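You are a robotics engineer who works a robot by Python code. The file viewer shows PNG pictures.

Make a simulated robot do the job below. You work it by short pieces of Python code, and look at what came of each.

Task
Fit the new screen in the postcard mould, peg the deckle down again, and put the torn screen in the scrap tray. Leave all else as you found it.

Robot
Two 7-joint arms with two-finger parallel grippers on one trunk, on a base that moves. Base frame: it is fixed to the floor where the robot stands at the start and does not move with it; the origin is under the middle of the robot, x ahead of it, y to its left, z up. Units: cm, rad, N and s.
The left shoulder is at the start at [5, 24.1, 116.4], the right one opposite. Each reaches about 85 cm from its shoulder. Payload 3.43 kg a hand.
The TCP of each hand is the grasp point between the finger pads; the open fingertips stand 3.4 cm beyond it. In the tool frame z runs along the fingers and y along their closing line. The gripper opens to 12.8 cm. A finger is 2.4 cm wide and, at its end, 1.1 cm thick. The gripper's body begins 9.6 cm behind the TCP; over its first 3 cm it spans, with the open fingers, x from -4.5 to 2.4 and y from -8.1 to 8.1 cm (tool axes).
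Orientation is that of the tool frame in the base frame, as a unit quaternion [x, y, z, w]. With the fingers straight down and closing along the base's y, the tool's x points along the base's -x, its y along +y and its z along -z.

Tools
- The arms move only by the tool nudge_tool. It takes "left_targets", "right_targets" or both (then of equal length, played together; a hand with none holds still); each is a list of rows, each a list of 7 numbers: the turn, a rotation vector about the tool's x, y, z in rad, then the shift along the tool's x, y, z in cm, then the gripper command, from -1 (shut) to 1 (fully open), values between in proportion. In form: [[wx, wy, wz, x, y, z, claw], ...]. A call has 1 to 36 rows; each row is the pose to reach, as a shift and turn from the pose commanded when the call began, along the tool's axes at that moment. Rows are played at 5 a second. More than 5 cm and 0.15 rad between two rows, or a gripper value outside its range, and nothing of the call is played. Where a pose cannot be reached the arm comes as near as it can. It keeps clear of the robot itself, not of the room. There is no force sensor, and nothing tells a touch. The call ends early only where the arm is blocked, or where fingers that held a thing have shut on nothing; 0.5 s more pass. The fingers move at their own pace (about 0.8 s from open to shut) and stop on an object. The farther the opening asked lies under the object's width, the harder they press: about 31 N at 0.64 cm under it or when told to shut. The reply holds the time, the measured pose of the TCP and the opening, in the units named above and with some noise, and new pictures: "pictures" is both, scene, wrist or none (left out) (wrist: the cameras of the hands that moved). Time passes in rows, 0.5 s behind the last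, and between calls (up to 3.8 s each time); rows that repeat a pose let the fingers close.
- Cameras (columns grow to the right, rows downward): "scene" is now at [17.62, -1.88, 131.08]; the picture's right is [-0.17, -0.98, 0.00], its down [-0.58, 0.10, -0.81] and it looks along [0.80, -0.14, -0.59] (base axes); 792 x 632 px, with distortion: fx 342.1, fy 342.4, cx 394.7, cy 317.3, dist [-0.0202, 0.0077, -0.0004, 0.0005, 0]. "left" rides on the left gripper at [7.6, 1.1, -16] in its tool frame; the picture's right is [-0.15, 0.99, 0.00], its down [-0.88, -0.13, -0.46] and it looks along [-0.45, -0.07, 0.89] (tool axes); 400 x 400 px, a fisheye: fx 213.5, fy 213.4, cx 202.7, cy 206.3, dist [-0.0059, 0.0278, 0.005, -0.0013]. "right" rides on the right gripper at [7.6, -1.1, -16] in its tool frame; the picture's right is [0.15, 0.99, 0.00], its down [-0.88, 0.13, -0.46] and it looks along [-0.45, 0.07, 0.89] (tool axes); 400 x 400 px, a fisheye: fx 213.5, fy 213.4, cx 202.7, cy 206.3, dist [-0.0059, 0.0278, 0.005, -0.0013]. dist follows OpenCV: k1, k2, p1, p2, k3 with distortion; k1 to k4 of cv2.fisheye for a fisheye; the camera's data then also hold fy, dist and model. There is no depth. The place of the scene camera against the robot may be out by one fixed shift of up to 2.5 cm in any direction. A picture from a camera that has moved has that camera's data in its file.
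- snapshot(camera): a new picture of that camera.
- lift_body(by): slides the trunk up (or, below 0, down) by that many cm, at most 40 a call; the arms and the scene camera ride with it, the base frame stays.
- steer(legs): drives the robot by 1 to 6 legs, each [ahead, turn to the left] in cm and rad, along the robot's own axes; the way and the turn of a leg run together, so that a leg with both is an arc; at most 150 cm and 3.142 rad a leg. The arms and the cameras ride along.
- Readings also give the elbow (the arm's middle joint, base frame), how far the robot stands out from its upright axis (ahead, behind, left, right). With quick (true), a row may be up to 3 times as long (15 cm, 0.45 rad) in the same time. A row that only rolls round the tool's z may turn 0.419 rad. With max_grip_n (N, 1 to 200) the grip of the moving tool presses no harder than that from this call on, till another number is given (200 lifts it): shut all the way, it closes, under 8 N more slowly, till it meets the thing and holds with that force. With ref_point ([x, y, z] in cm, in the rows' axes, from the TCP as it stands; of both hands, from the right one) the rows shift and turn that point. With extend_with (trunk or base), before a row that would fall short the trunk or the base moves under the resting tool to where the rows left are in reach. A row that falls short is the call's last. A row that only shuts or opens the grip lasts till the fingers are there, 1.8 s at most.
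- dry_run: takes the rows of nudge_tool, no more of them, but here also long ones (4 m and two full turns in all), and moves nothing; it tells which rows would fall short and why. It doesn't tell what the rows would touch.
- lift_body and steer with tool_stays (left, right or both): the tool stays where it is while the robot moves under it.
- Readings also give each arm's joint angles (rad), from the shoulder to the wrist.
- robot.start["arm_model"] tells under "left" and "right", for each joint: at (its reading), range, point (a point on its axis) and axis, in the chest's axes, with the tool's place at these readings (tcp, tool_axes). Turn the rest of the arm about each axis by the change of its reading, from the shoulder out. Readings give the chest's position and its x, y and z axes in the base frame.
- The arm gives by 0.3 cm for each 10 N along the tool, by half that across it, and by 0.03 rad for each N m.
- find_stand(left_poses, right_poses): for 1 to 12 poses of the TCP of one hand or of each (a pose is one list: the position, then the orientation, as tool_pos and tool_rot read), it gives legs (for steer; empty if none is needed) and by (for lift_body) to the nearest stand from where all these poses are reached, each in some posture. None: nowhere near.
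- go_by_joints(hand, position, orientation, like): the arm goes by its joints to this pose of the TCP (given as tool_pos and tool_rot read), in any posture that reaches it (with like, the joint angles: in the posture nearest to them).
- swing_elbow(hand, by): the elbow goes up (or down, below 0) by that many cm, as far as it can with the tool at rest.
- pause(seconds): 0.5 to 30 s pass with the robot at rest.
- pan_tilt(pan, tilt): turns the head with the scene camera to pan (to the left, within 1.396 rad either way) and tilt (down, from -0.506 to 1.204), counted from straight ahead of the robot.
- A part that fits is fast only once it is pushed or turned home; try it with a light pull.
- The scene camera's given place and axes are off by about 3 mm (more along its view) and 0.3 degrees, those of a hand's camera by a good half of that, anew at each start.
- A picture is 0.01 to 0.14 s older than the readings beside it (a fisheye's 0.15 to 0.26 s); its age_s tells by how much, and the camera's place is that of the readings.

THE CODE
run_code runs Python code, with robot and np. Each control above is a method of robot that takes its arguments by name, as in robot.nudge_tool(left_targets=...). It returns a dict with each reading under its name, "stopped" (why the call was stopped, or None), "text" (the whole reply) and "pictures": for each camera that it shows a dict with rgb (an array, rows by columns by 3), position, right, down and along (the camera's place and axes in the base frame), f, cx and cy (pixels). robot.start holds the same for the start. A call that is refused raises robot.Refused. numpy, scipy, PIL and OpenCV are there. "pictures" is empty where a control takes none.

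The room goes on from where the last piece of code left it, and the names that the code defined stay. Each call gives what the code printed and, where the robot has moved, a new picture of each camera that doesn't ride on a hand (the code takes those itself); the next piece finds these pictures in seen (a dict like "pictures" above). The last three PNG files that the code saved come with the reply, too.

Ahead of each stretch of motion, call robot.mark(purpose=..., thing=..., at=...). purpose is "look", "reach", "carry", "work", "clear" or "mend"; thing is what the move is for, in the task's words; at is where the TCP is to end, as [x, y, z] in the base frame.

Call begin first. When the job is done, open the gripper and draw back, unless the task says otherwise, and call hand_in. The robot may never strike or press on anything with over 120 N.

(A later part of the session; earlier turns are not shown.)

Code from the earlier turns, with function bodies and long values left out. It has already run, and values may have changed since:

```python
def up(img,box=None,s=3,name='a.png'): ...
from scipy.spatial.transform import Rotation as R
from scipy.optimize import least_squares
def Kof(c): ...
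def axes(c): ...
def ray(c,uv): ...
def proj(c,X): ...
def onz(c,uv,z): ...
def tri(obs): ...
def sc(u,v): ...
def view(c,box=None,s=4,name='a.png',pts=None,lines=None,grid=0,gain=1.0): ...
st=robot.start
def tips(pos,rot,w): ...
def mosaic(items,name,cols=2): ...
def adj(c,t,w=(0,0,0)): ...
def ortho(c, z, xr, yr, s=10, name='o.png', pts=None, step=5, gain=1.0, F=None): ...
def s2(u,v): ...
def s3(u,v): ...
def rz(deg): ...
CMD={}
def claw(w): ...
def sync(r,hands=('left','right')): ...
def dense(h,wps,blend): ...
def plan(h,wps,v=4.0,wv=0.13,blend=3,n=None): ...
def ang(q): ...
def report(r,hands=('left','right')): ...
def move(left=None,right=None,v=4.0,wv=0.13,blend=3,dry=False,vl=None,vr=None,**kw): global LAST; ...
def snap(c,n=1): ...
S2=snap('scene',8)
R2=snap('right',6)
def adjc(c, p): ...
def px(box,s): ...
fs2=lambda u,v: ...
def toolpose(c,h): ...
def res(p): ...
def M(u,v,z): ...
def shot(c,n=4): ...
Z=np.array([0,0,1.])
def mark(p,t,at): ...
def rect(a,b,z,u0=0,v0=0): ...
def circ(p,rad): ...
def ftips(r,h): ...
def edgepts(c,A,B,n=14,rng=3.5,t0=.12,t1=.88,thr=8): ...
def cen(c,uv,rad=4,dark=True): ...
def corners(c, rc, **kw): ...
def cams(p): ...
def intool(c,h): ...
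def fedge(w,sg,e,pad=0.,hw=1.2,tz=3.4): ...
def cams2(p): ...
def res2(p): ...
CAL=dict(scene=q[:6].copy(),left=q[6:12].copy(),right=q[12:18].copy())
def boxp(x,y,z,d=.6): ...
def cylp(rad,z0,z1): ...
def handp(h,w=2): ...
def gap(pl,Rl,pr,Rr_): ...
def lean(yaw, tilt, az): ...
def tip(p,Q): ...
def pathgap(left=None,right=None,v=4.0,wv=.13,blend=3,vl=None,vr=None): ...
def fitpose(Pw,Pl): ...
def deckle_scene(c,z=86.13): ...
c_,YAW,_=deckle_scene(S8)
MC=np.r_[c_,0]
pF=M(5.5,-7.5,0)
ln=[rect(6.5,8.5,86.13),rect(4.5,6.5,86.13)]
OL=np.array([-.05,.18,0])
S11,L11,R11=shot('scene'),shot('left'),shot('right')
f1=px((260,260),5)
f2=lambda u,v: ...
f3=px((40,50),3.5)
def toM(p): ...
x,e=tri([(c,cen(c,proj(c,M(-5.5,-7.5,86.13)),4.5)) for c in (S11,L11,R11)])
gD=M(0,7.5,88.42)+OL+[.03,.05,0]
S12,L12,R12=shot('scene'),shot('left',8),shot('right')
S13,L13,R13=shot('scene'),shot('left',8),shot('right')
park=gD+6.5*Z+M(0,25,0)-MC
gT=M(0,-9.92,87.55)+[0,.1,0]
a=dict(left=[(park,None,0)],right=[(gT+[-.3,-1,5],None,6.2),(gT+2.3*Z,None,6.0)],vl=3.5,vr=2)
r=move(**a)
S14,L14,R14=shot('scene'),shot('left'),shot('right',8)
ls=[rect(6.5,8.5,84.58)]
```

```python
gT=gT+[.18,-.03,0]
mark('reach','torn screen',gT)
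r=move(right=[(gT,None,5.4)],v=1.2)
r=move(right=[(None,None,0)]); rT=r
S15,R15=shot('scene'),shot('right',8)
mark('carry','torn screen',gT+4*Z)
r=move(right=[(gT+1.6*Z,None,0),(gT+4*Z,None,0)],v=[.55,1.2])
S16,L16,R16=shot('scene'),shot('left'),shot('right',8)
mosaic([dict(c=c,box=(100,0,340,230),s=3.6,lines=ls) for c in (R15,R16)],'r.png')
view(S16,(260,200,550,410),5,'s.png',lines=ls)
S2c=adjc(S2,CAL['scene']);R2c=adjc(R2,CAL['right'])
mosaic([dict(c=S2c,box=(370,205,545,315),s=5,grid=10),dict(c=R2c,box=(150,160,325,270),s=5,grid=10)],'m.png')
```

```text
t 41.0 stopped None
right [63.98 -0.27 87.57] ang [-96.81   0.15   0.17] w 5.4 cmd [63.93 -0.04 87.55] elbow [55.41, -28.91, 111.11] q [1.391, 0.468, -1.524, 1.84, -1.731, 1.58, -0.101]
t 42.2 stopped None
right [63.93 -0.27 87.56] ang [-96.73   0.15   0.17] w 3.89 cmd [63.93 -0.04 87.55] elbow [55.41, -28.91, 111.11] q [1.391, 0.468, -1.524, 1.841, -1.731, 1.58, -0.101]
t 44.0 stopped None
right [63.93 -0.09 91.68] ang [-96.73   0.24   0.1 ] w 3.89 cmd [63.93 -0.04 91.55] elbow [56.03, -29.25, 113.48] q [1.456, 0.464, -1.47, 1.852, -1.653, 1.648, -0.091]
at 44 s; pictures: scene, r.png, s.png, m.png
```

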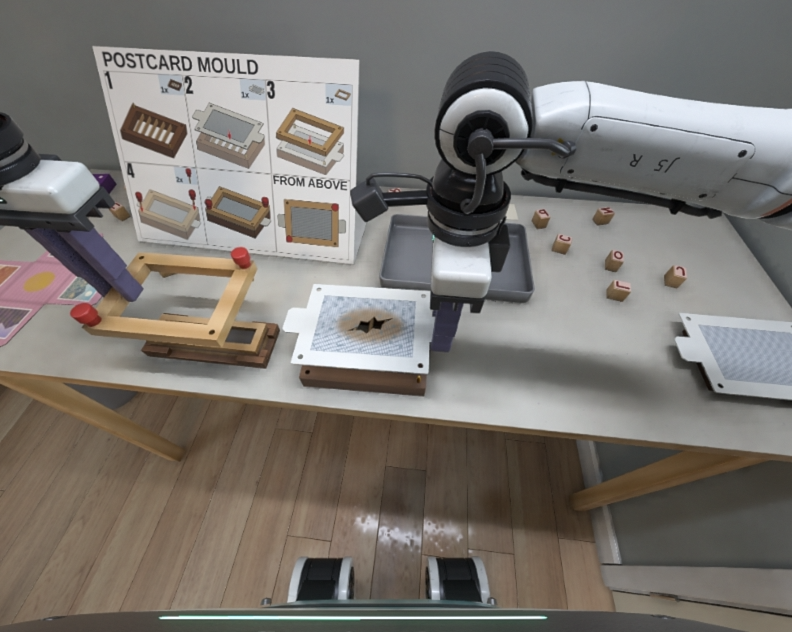

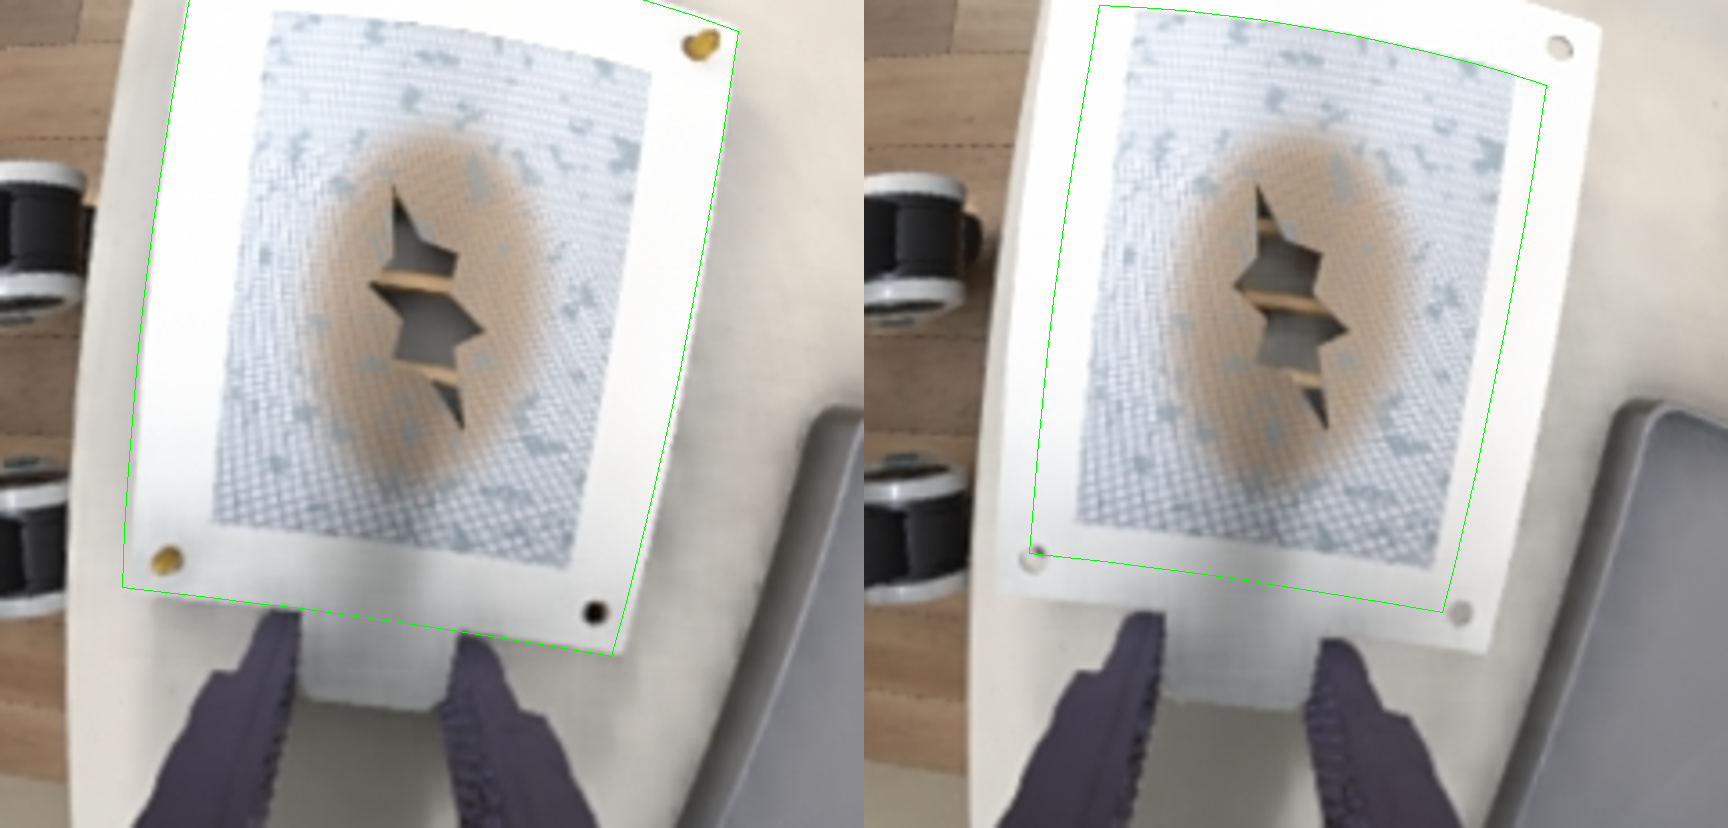

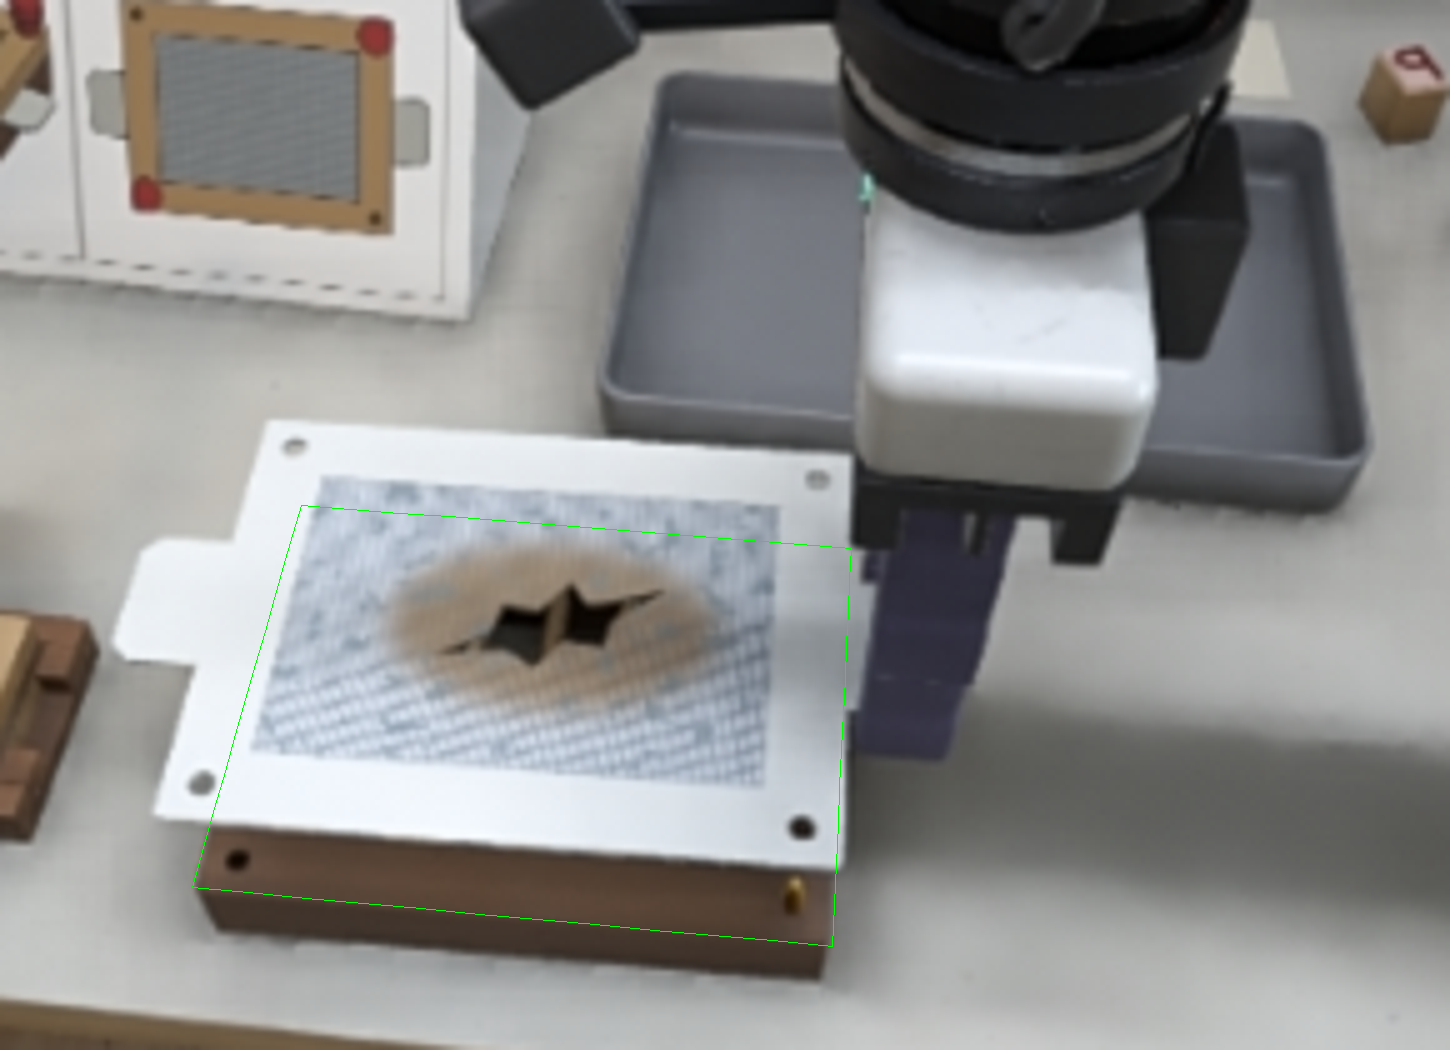

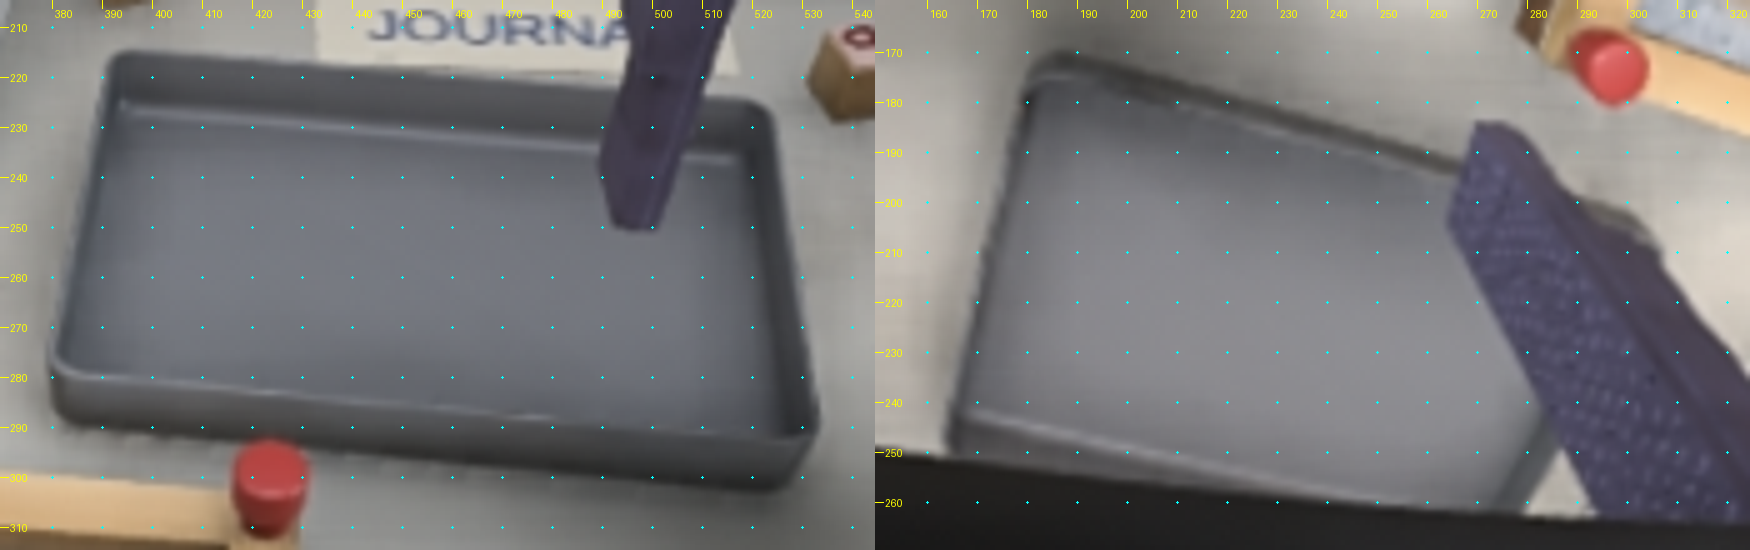

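```python
print('bottom',onz(S2c,(395,290),81.7),onz(S2c,(515,302.5),81.7))
for z in (84.5,84.9):
    T=[onz(S2c,u,z) for u in [(391.3,214.3),(524,224.3),(534.8,293.8),(378.3,279)]];print(z,np.array(T),np.mean(T,0),np.linalg.norm(T[2]-T[3]),np.linalg.norm(T[1]-T[2]))
print(fitpose(T,[(8.8,12.7),(8.8,-12.7),(-8.8,-12.7),(-8.8,12.7)]))
TC=np.mean([onz(S2c,u,84.7) for u in [(391.3,214.3),(524,224.3),(534.8,293.8),(378.3,279)]],0);TC[2]=0
pT=gT-MC+TC; pT[2]=85.65; print(pT)
a=dict(right=[(pT+[-10,7,7.5],None,0),(pT+6.8*Z,None,0),(pT+3.6*Z,None,0)],v=[4,4,1.8],blend=2)
move(dry=True,right=a['right']+[(pT,None,0)])
def TR(u,v,z): return M(u,v,z)-MC+TC
lt=[[TR(8.75*i,12.7*j,84.7) for i,j in [(1,1),(1,-1),(-1,-1),(-1,1),(1,1)]]]
mosaic([dict(c=S2c,box=(370,205,545,315),s=5,lines=lt),dict(c=R2c,box=(150,160,325,270),s=5,lines=lt)],'m.png')
```

```text
bottom [76.81  5.7  81.7 ] [ 73.74 -14.1   81.7 ]
84.5 [[ 93.39   6.1   84.5 ]
 [ 90.02 -18.67  84.5 ]
 [ 73.25 -16.34  84.5 ]
 [ 76.83   8.42  84.5 ]] [83.37 -5.12 84.5 ] 25.022785502398573 16.937523245534546
84.9 [[ 92.87   6.1   84.9 ]
 [ 89.54 -18.43  84.9 ]
 [ 72.92 -16.13  84.9 ]
 [ 76.47   8.4   84.9 ]] [82.95 -5.01 84.9 ] 24.78262945853028 16.774965460943164
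(array([82.95, -5.01]), np.float64(-7.974308935958221), np.float64(0.9661115606460869))
[ 82.2  -14.85  85.65]
9 rows every row is in reach
at 44 s; pictures: scene, m.png
```

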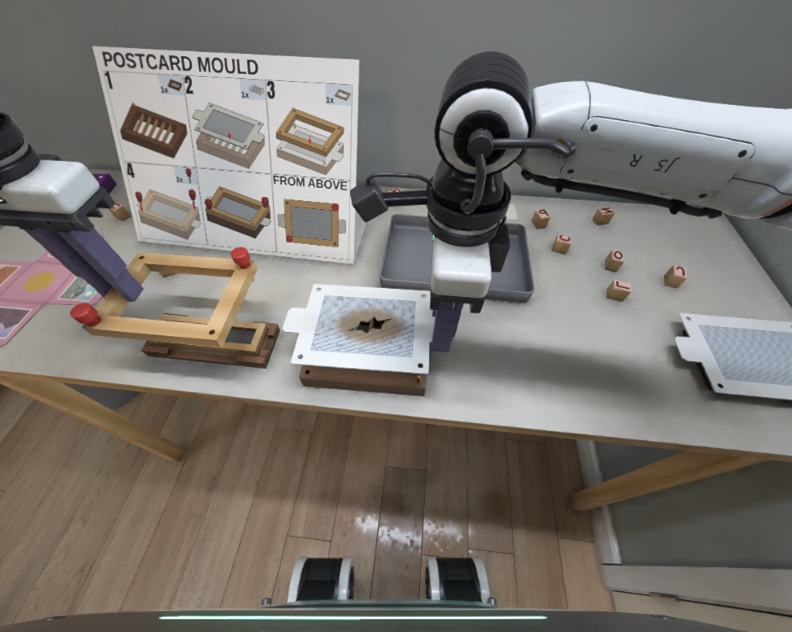

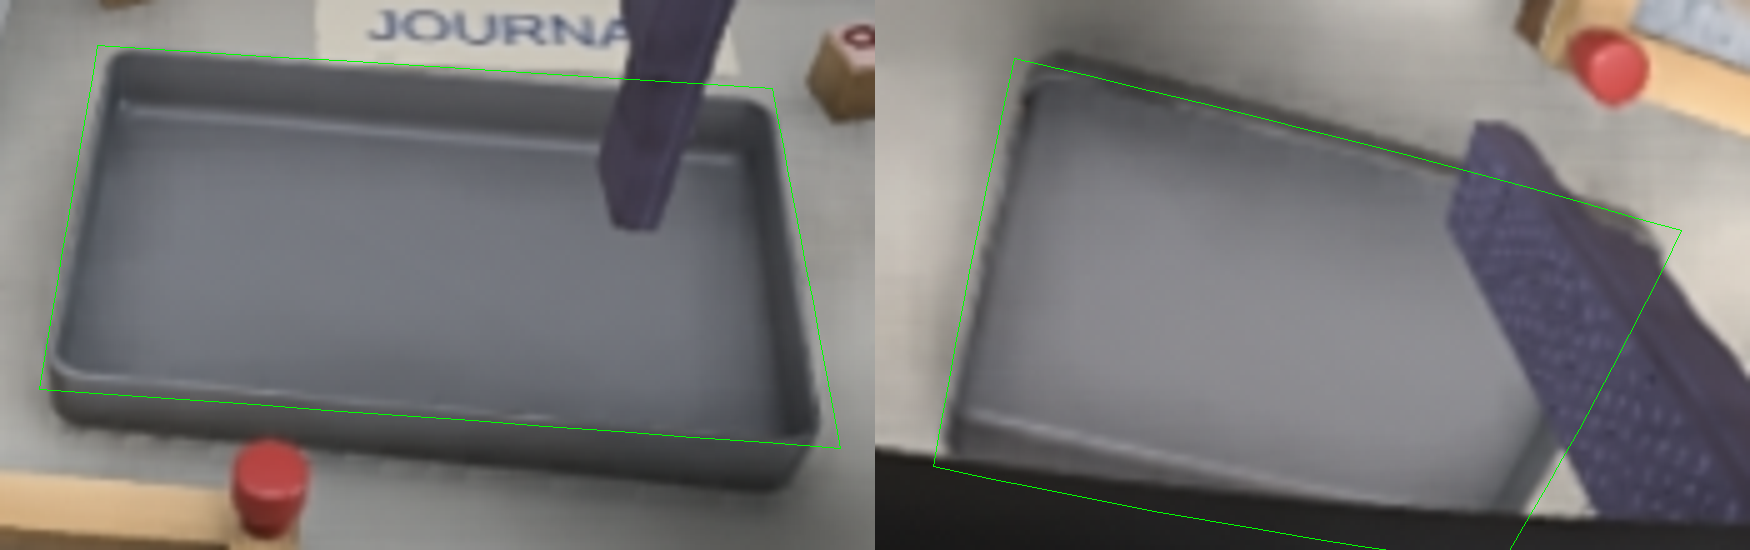

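```python
TC=np.array([83.1,-5.05,0])
def TR(u,v,z): return TC+R.from_euler('z',-8,degrees=True).apply([u,v,z])
pT=TR(-.15,-9.75,85.65)+[0,.1,0]
mark('carry','torn screen',pT)
r=move(right=[(pT+[-10,5.5,7],None,0),(pT+6.3*Z,rz(-98),0),(pT+3.3*Z,None,0)],v=[3.5,3.5,1.8],blend=2)
S17,R17=shot('scene',8),shot('right',8)
mosaic([dict(c=R17,box=(0,0,400,260),s=3.5)],'r.png',cols=1)
view(S17,(260,200,550,410),5,'s.png',lines=ls)
print(r['chest position'])
```

```text
t 46.5 stopped None
right [ 81.43 -14.68  89.02] ang [-97.95  -0.15  -0.17] w 3.89 cmd [ 81.59 -14.58  88.95] elbow [55.59, -29.91, 113.0] q [1.449, 0.492, -1.464, 1.112, -1.693, 1.566, -0.834]
[22.95, 7.74, 116.2]
at 46 s; pictures: scene, r.png, s.png
```

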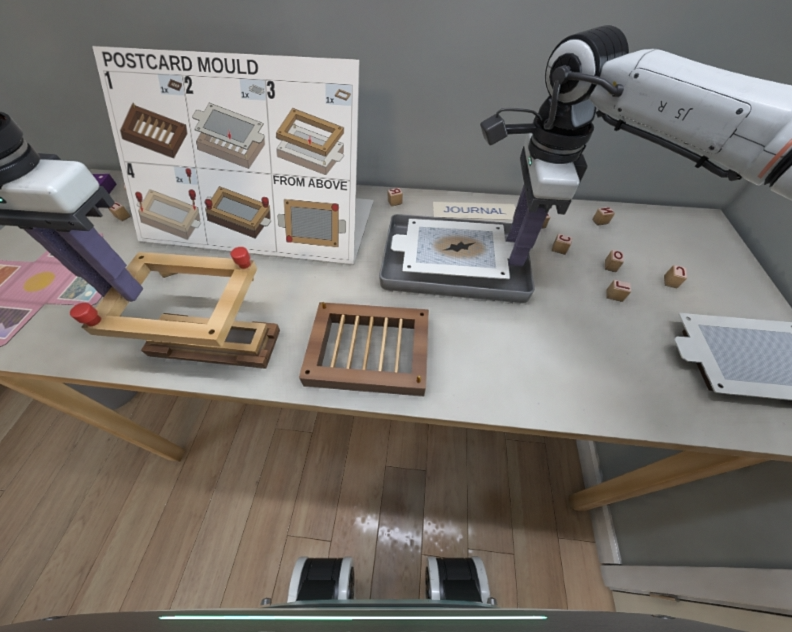

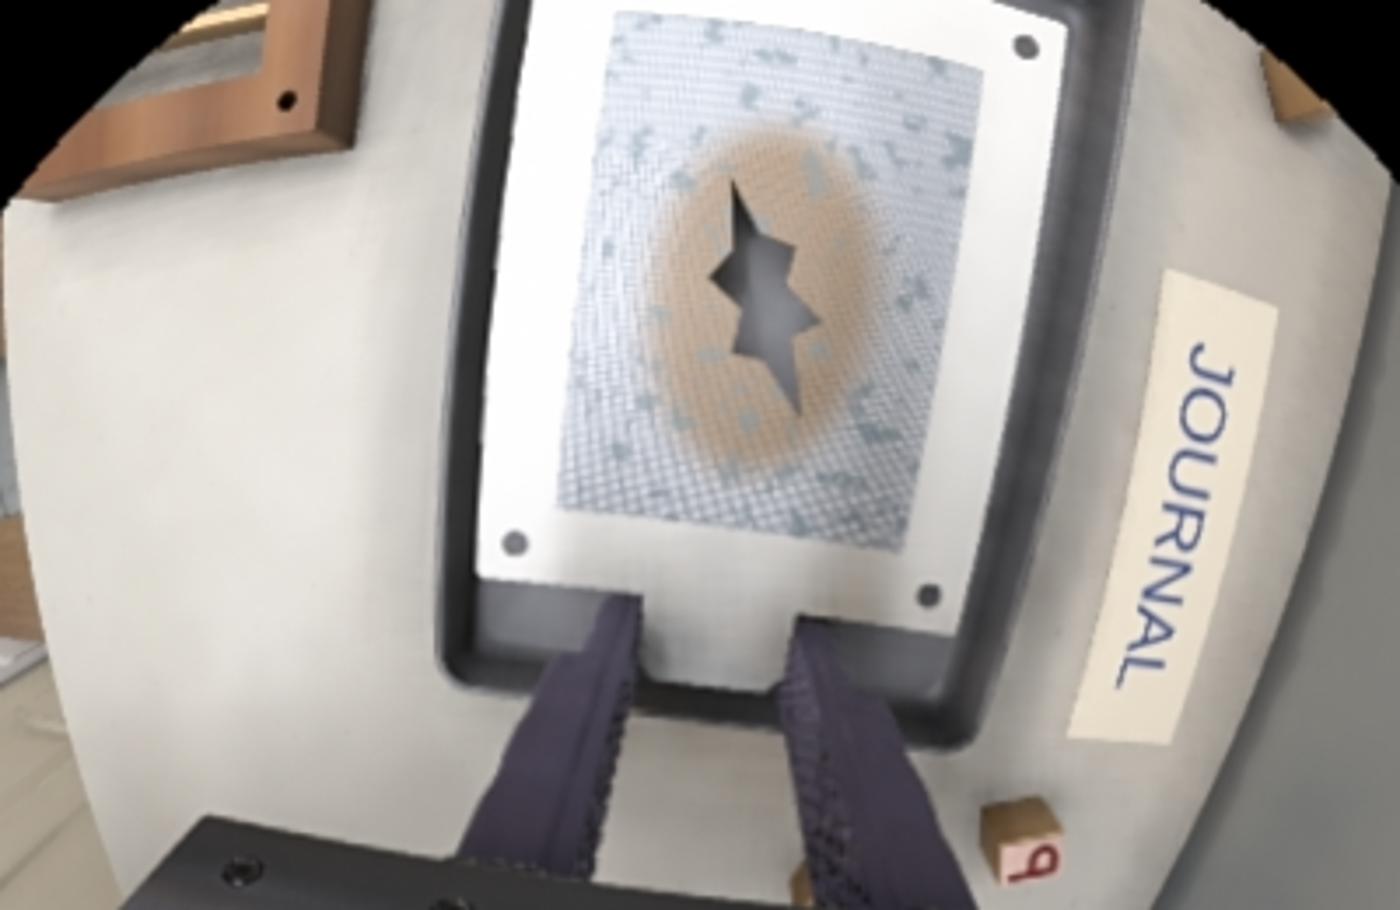

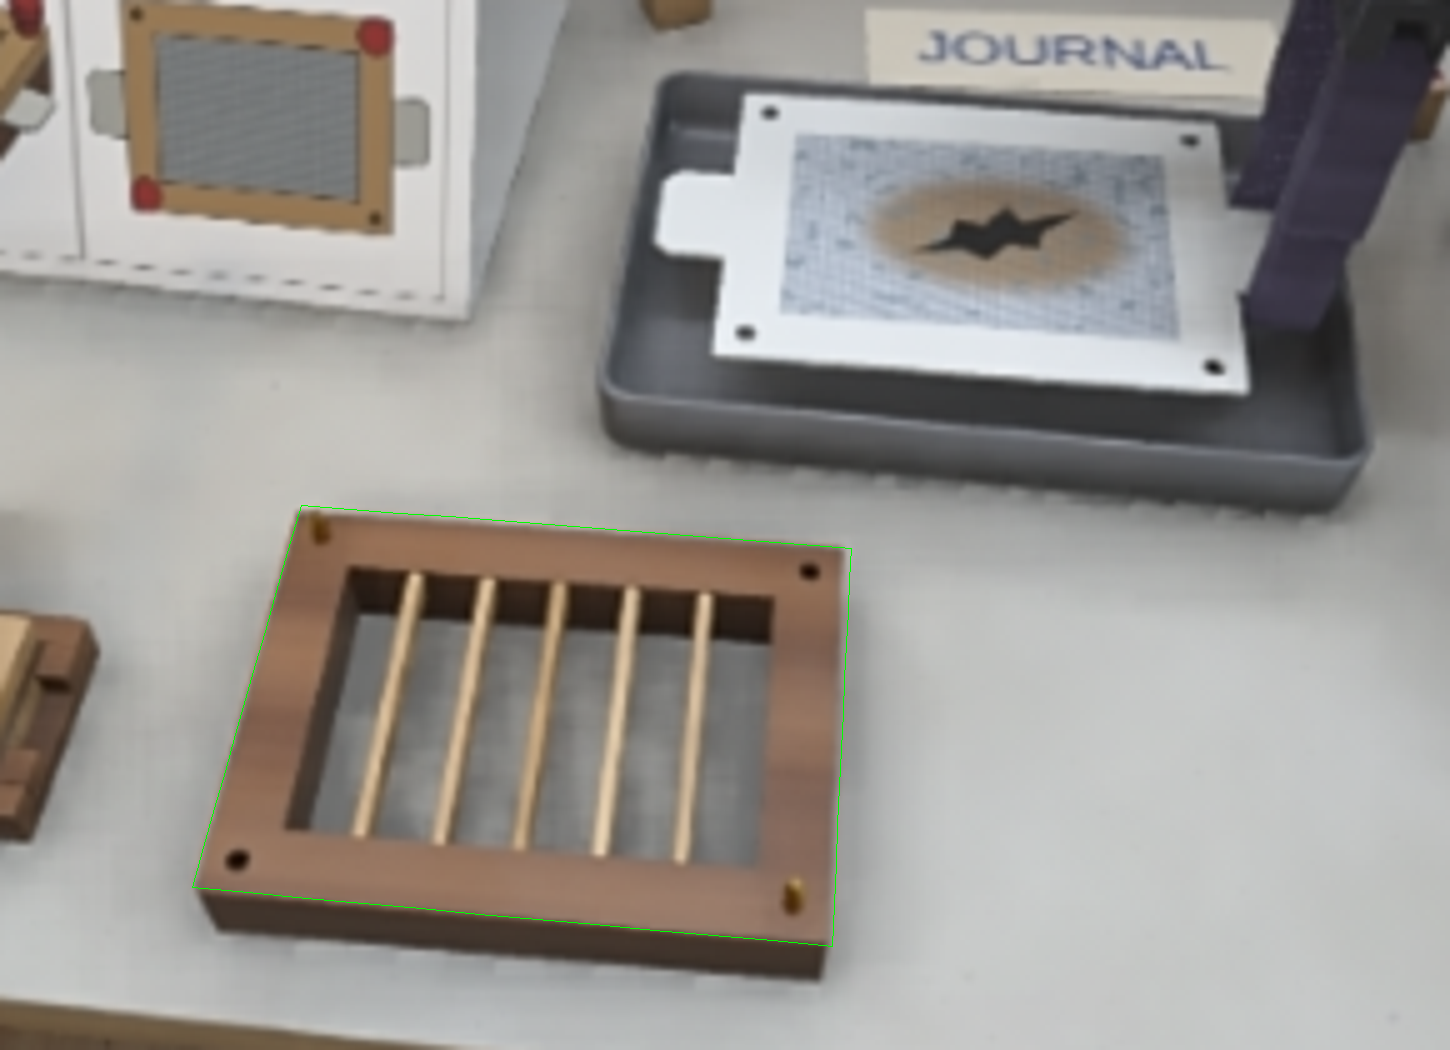

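```python
def toT(p): return R.from_euler('z',8,degrees=True).apply(np.array(p)-TC)
print('rim',toT(onz(R17,(705/3.5,720/3.5),84.8)),'tcp',toT(r['right_tool_pos']))
r=move(right=[(pT+[.2,0,.05],None,0)],v=1.2)
mark('clear','torn screen',pT+7*Z)
r=move(right=[(None,None,6.2)])
gN=np.array([63.12,-35.6,87.05])+[.05,.1,0]
a=dict(right=[(pT+[.2,0,6],None,6.2),([73,-25,95],rz(-188),6.2),(gN+5.5*Z,rz(-276.95),6.2),(gN+3.3*Z,None,6.2)],v=[2.5,3.5,3.5,1.6],wv=.28,blend=1.5)
d=move(dry=True,**a)
view(shot('right'),(0,0,400,260),3,'r.png')
```

```text
rim [  0.05 -12.39  84.8 ] tcp [-0.31 -9.77 89.02]
t 47.6 stopped None
right [ 81.86 -14.6   85.95] ang [-97.95  -0.08  -0.09] w 3.89 cmd [ 81.79 -14.58  85.7 ] elbow [55.34, -29.4, 111.97] q [1.398, 0.475, -1.48, 1.066, -1.712, 1.506, -0.855]
t 48.6 stopped None
right [ 81.88 -14.59  85.95] ang [-97.95  -0.08  -0.09] w 6.2 cmd [ 81.79 -14.58  85.7 ] elbow [55.6, -29.24, 111.47] q [1.4, 0.473, -1.48, 1.065, -1.712, 1.506, -0.857]
16 rows every row is in reach
at 49 s; pictures: scene, r.png
```

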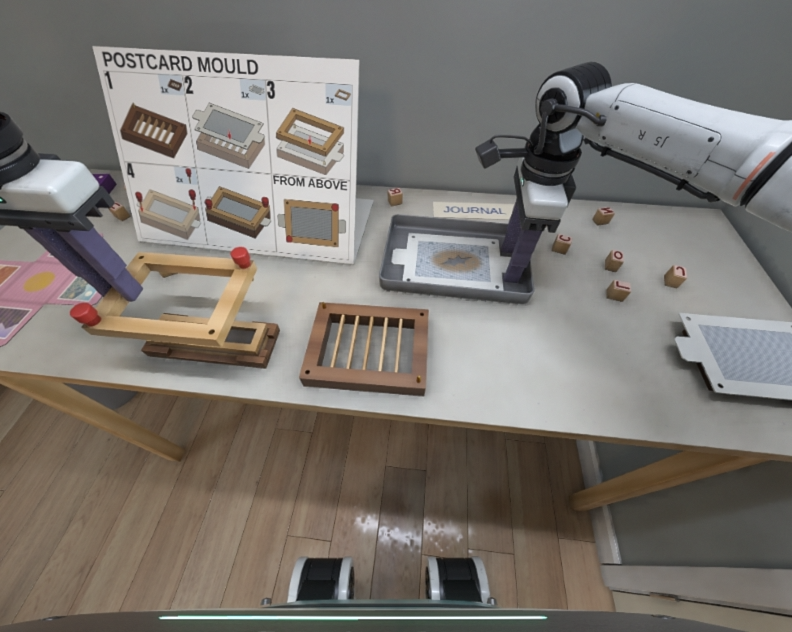

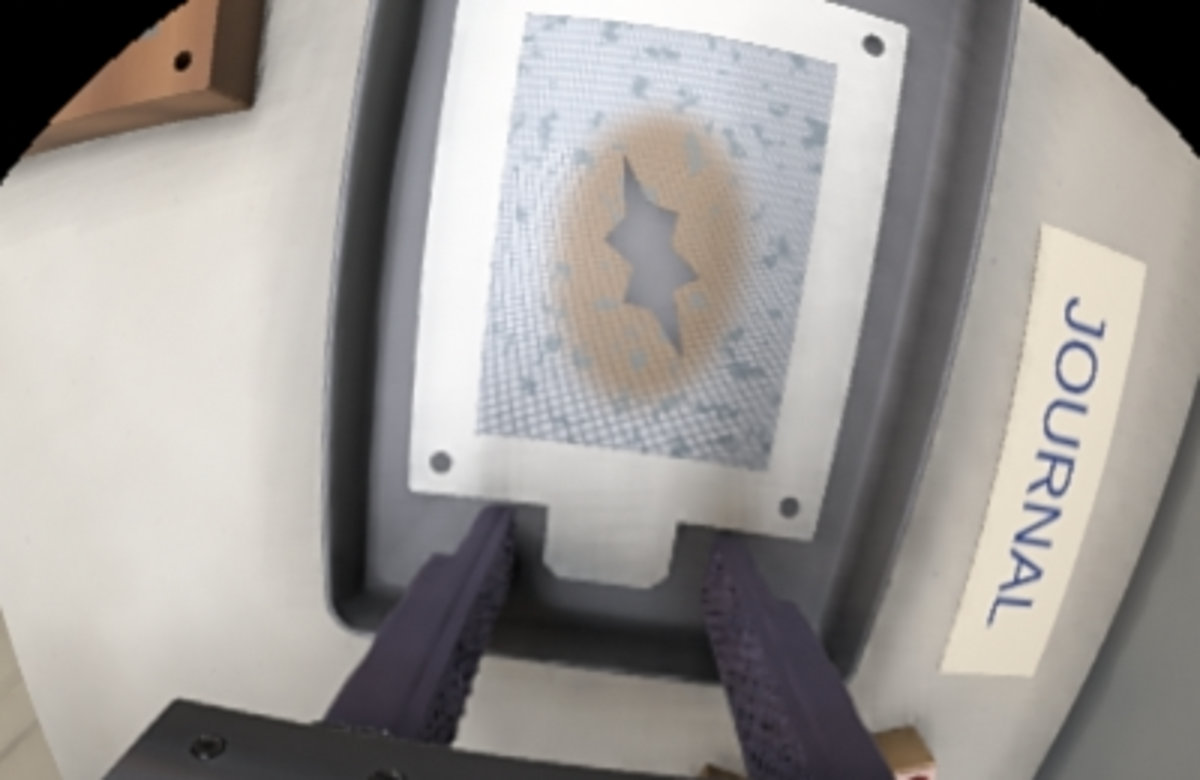

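```python
mark('reach','new screen',gN+3.3*Z)
try: r=move(**a)
except robot.Refused as e:
    print(e); a['wv']=.14; r=move(**a)
S18,R18=shot('scene',8),shot('right',8)
view(R18,(70,0,340,230),5,'r.png',grid=20)
view(S18,(620,260,792,420),6,'s.png',grid=10)
```

```text
row 4 steps farther than a row can; nothing moved
t 54.5 stopped None
right [ 63.07 -35.63  90.46] ang [83.19 -0.25  0.07] w 6.2 cmd [ 63.17 -35.5   90.35] elbow [35.08, -46.46, 114.74] q [1.332, 1.372, -1.372, 1.829, -1.625, 1.545, 2.129]
at 54 s; pictures: scene, r.png, s.png
```

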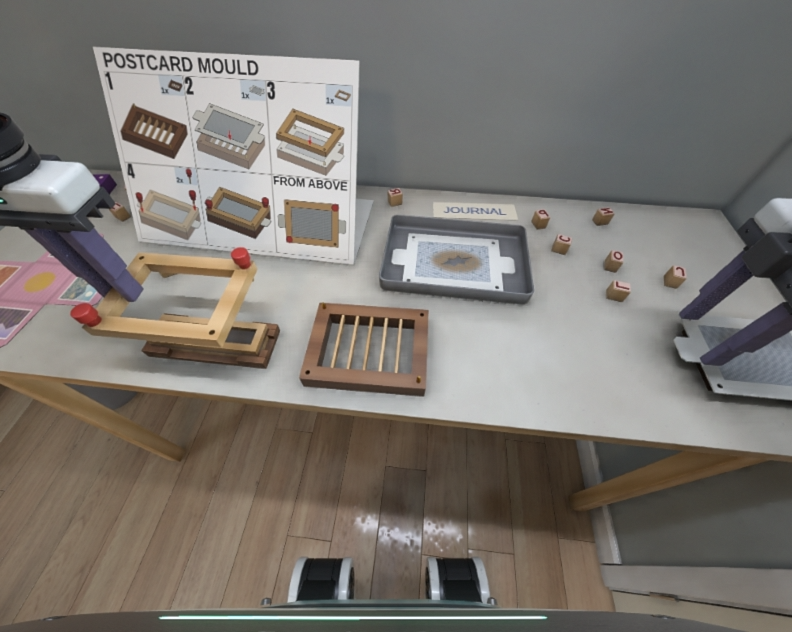

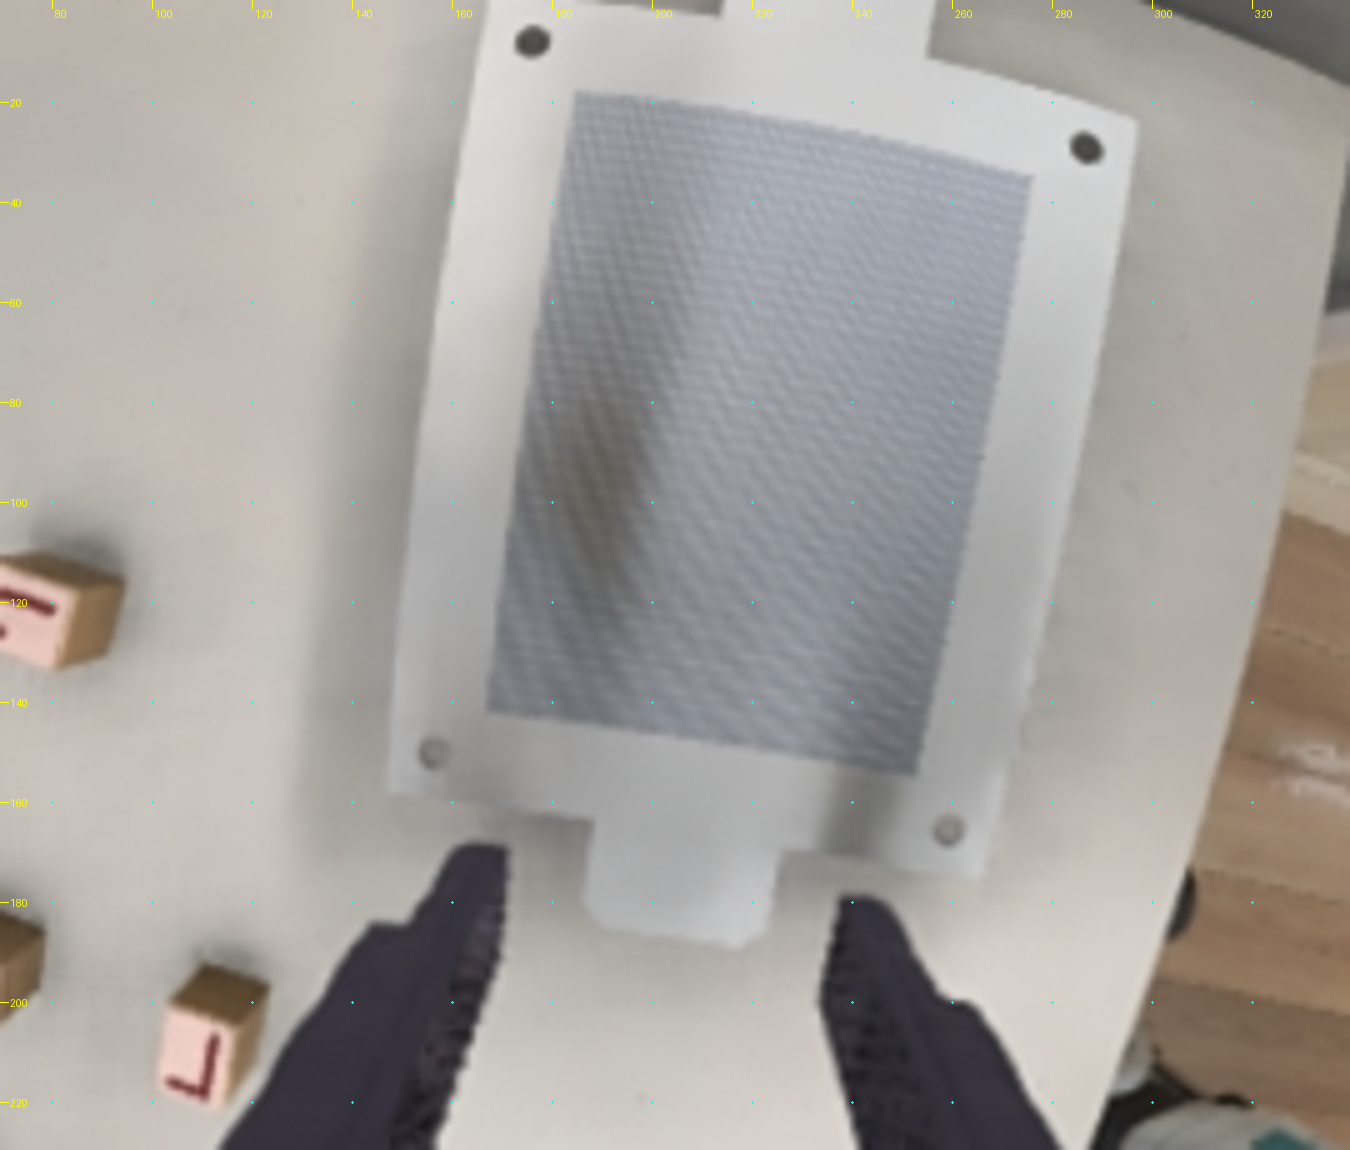

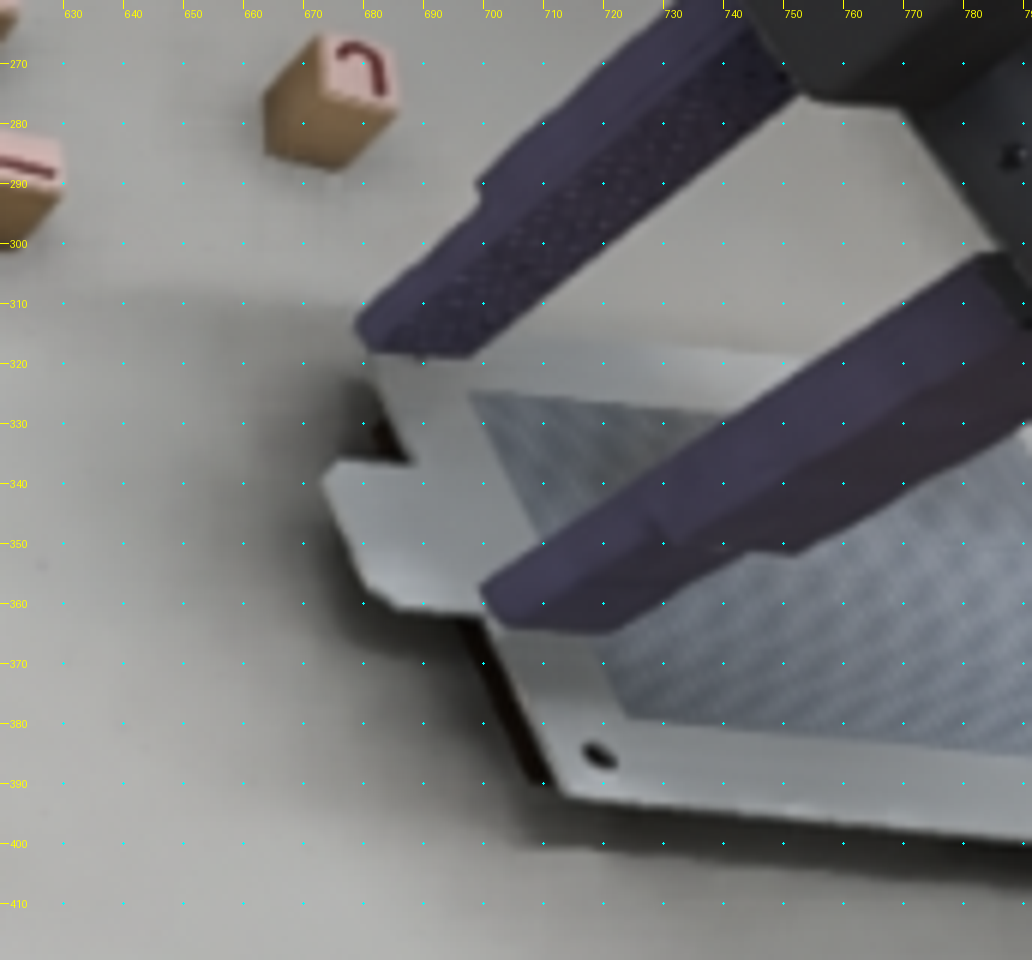

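```python
def tcam(c,h): return adjc(intool(c,h),CAL[h])
# plate frame in the right tool: a along tool x (long side), b along tool y
def plate(x,P_): return R.from_rotvec(x[3:6]).apply(np.array(P_,float))+x[:3]
HO=[(7.5,5.5,0),(7.5,-5.5,0),(-7.5,-5.5,0),(-7.5,5.5,0)];ME=[(6.5,4.5,0),(6.5,-4.5,0),(-6.5,-4.5,0),(-6.5,4.5,0)]
def fitplate(c,x0,holes,flat=False):
    ct=tcam(c,'right');x=np.array(x0,float)
    for it,rng in enumerate((4,2,1.75)):
        E=[]
        for i in range(4):
            A,B=np.array(ME[i],float),np.array(ME[(i+1)%4],float)
            E+=[(A+(B-A)*t,u,nn) for t,u,nn in edgepts(ct,plate(x,A),plate(x,B),n=20,rng=rng,t0=.05,t1=.95,thr=4)]
        Hh=[(HO[i],cen(ct,proj(ct,plate(x,HO[i])),5.5)) for i in holes] if it else []
        def f(x):
            o=list(np.sum((proj(ct,plate(x,[e[0] for e in E]))-np.array([e[1] for e in E]))*np.array([e[2] for e in E]),1)/.4)
            for p_,u in Hh: o+=list((proj(ct,plate(x,p_))-u)/.12)
            return np.r_[o,x[3:5]/(.002 if flat else 1)]
        o=least_squares(f,x,loss='soft_l1');x=o.x
    print('plate',x[:3],np.degrees(x[3:]),'edges',len(E),round(np.median(np.abs(o.fun[:len(E)]))*.4,2),'holes',o.fun[len(E):-2]*.12)
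    return x
x17=fitplate(R17,[10,0,2.9,0,0,0],[0,2,3]);fitplate(R17,[10,0,2.9,0,0,0],[0,2,3],True)
x15=fitplate(R15,[10,0,2.9,0,0,0],[3],True)
x14=fitplate(R14,[9.9,.2,5.2,0,0,0],[1,3],True)
fitplate(R18,[9.9,.3,6.2,0,0,0],[0,1]);x18=fitplate(R18,[9.9,.3,6.2,0,0,0],[0,1],True)
```

```text
plate [ 9.96 -0.14  3.03] [-0.37 -0.16 -0.92] edges 76 0.14 holes [ 0.07  0.15  0.26 -0.22  0.22 -0.05]
plate [ 9.96 -0.13  3.02] [-0.03 -0.03 -0.92] edges 75 0.13 holes [ 0.09  0.26  0.26 -0.13  0.14 -0.14]
plate [ 9.96 -0.14  3.04] [-0.02 -0.03 -0.91] edges 75 0.1 holes [ 0.03 -0.13]
plate [9.87 0.14 5.34] [ 0.02  0.01 -0.02] edges 80 0.11 holes [ 0.16  1.98  0.01 -0.07]
plate [9.64 0.32 5.99] [-0.43  0.29  0.34] edges 80 0.09 holes [-0.01 -0.02  0.02  0.02]
plate [9.65 0.32 5.98] [-0.1   0.04  0.31] edges 80 0.1 holes [-0.16  0.05  0.03 -0.07]
at 54 s; pictures: none, as the robot has not moved
```

```python
Q=CMD['right']['R'];g2=CMD['right']['p']+Q.apply([-.31,.27,3.12]);Q2=Q*R.from_euler('z',.3,degrees=True)
mark('reach','new screen',g2)
r=move(right=[(g2+1.8*Z,Q2,5.8),(g2,Q2,5.4)],v=1.3,blend=.5)
r=move(right=[(None,None,0)])
R19=shot('right',6);x19=fitplate(R19,[9.96,0,2.9,0,0,0],[0])
mark('carry','new screen',g2+5*Z)
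r=move(right=[(g2+5*Z,None,0)],v=1.6)
R20=shot('right',8);x20=fitplate(R20,x19,[]);S20=shot('scene',8)
mosaic([dict(c=c,box=(100,0,340,230),s=3.6) for c in (R19,R20)],'r.png')
print('no turn');d=move(dry=True,right=[(M(0,9.96,92.5),None,0),(M(0,9.96,87.5),rz(-279),0)])
```

```text
t 55.6 stopped None
right [ 63.09 -35.22  87.25] ang [82.78  0.16  0.01] w 5.49 cmd [ 62.94 -35.16  87.23] elbow [34.86, -46.48, 114.2] q [1.271, 1.358, -1.401, 1.822, -1.662, 1.468, 2.145]
t 57.1 stopped None
right [ 63.11 -35.22  87.25] ang [82.71  0.16  0.01] w 3.91 cmd [ 62.94 -35.16  87.23] elbow [35.29, -46.43, 114.48] q [1.271, 1.358, -1.401, 1.822, -1.662, 1.468, 2.145]
plate [9.94 0.05 2.79] [-0.07  0.15  0.36] edges 74 0.14 holes [ 0.01 -0.03]
t 58.5 stopped None
right [ 63.02 -35.16  92.2 ] ang [82.78  0.08  0.09] w 3.91 cmd [ 62.94 -35.16  92.23] elbow [35.32, -46.48, 115.5] q [1.417, 1.374, -1.414, 1.841, -1.595, 1.587, 2.149]
plate [9.94 0.04 2.8 ] [-0.36  0.21  0.34] edges 74 0.13 holes []
no turn
16 rows every row is in reach
at 58 s; pictures: scene, r.png
```

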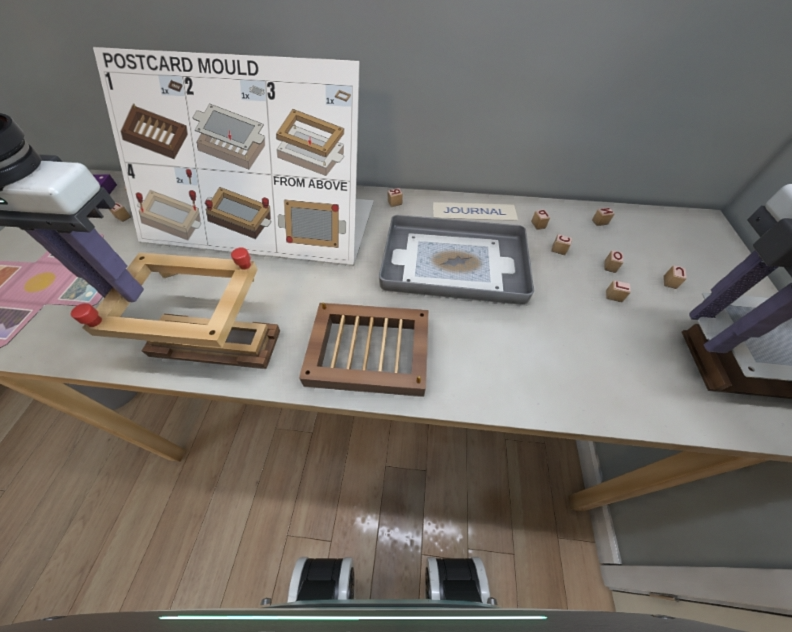

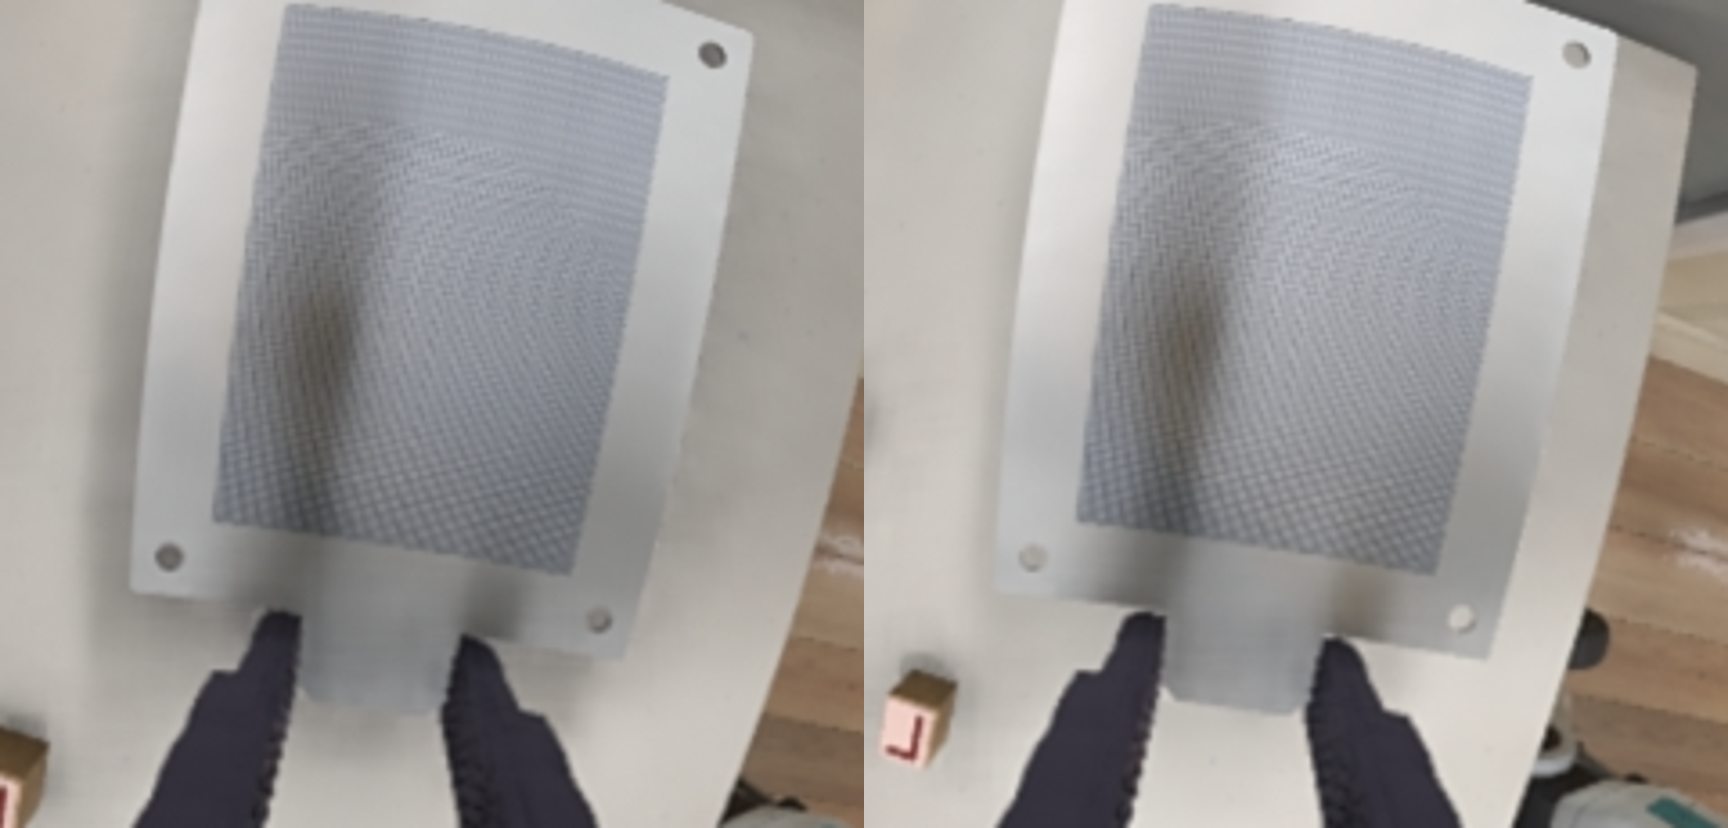

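```python
L20=shot('left',8)
ZB=84.45
Hp=[(-5.5,7.5),(5.5,-7.5)]
for c in (S17,S20):
    print(fitpose([onz(c,cen(c,proj(c,M(*h,ZB)),3.5),ZB) for h in Hp],Hp))
    cs=corners(c,rect(4.5,6.5,ZB),rng=2);print(fitpose([onz(c,u,ZB) for u in cs],[(4.5,6.5),(4.5,-6.5),(-4.5,-6.5),(-4.5,6.5)]))
print(tri([(S17,cen(S17,proj(S17,M(5.5,-7.5,ZB)),3.5)),(R17,cen(R17,(287/3.5-.5,100/3.5-.5),4.5))]))
view(L20,(0,100,240,290),6,'l.png',lines=[rect(6.5,8.5,ZB)],grid=20)
AM=st['arm_model']
def fk(h,qq,rr):
    m=AM[h];T=np.eye(4);el=None
    for i in range(7):
        Rm=R.from_rotvec(np.array(m['axis'][i])*(qq[i]-m['at'][i])).as_matrix();A=np.eye(4);A[:3,:3]=Rm;A[:3,3]=m['point'][i]-Rm@m['point'][i];T=T@A
        if i==2: el=T[:3,:3]@m['point'][3]+T[:3,3]
    Cx=np.array(rr['chest axes']).T;c0=np.array(rr['chest position'])
    return c0+Cx@(T[:3,:3]@m['tcp']+T[:3,3]),R.from_matrix(Cx@T[:3,:3]@np.array(m['tool_axes']).T),c0+Cx@el
def ik(h,p_,Q,ez):
    def f(qq):
        a_,b_,e=fk(h,qq,r);return np.r_[a_-p_,(b_*Q.inv()).as_rotvec()*30,e[2]-ez]
    qq=least_squares(f,r[h+'_joint angles']).x;return qq,fk(h,qq,r)[2]
for ez in (108,112,116,120): print(ik('right',M(0,9.96,87.5),rz(-277),ez))
print(ik('right',pF+90.3*Z,rz(-277),113))
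```

```text
(array([64.93,  9.85]), np.float64(-6.012105346796329), np.float64(0.9968349004829542))
(array([64.91,  9.83]), np.float64(-6.026966944267903), np.float64(0.9943391999956273))
(array([64.93,  9.84]), np.float64(-6.049051759436409), np.float64(0.9968664691299085))
(array([64.91,  9.83]), np.float64(-6.042124490571754), np.float64(0.9942929246648972))
(array([69.69,  1.75, 84.27]), [array([0.5, 0.2]), array([ 0.2, -0.8])])
(array([ 1.28, -0.2 , -1.36,  1.19, -1.94,  1.7 ,  3.01]), array([ 56.74,  -8.79, 108.  ]))
(array([ 1.43, -0.18, -1.56,  1.19, -1.72,  1.55,  3.05]), array([ 57.72,  -9.24, 112.  ]))
(array([ 1.57, -0.19, -1.75,  1.19, -1.5 ,  1.4 ,  3.05]), array([ 57.95,  -8.9 , 116.  ]))
(array([ 1.72, -0.24, -1.95,  1.19, -1.27,  1.25,  3.03]), array([ 57.42,  -7.76, 120.  ]))
(array([ 1.45,  0.36, -1.49,  1.59, -1.68,  1.61,  2.91]), array([ 57.2 , -25.77, 113.  ]))
at 58 s; pictures: l.png
```

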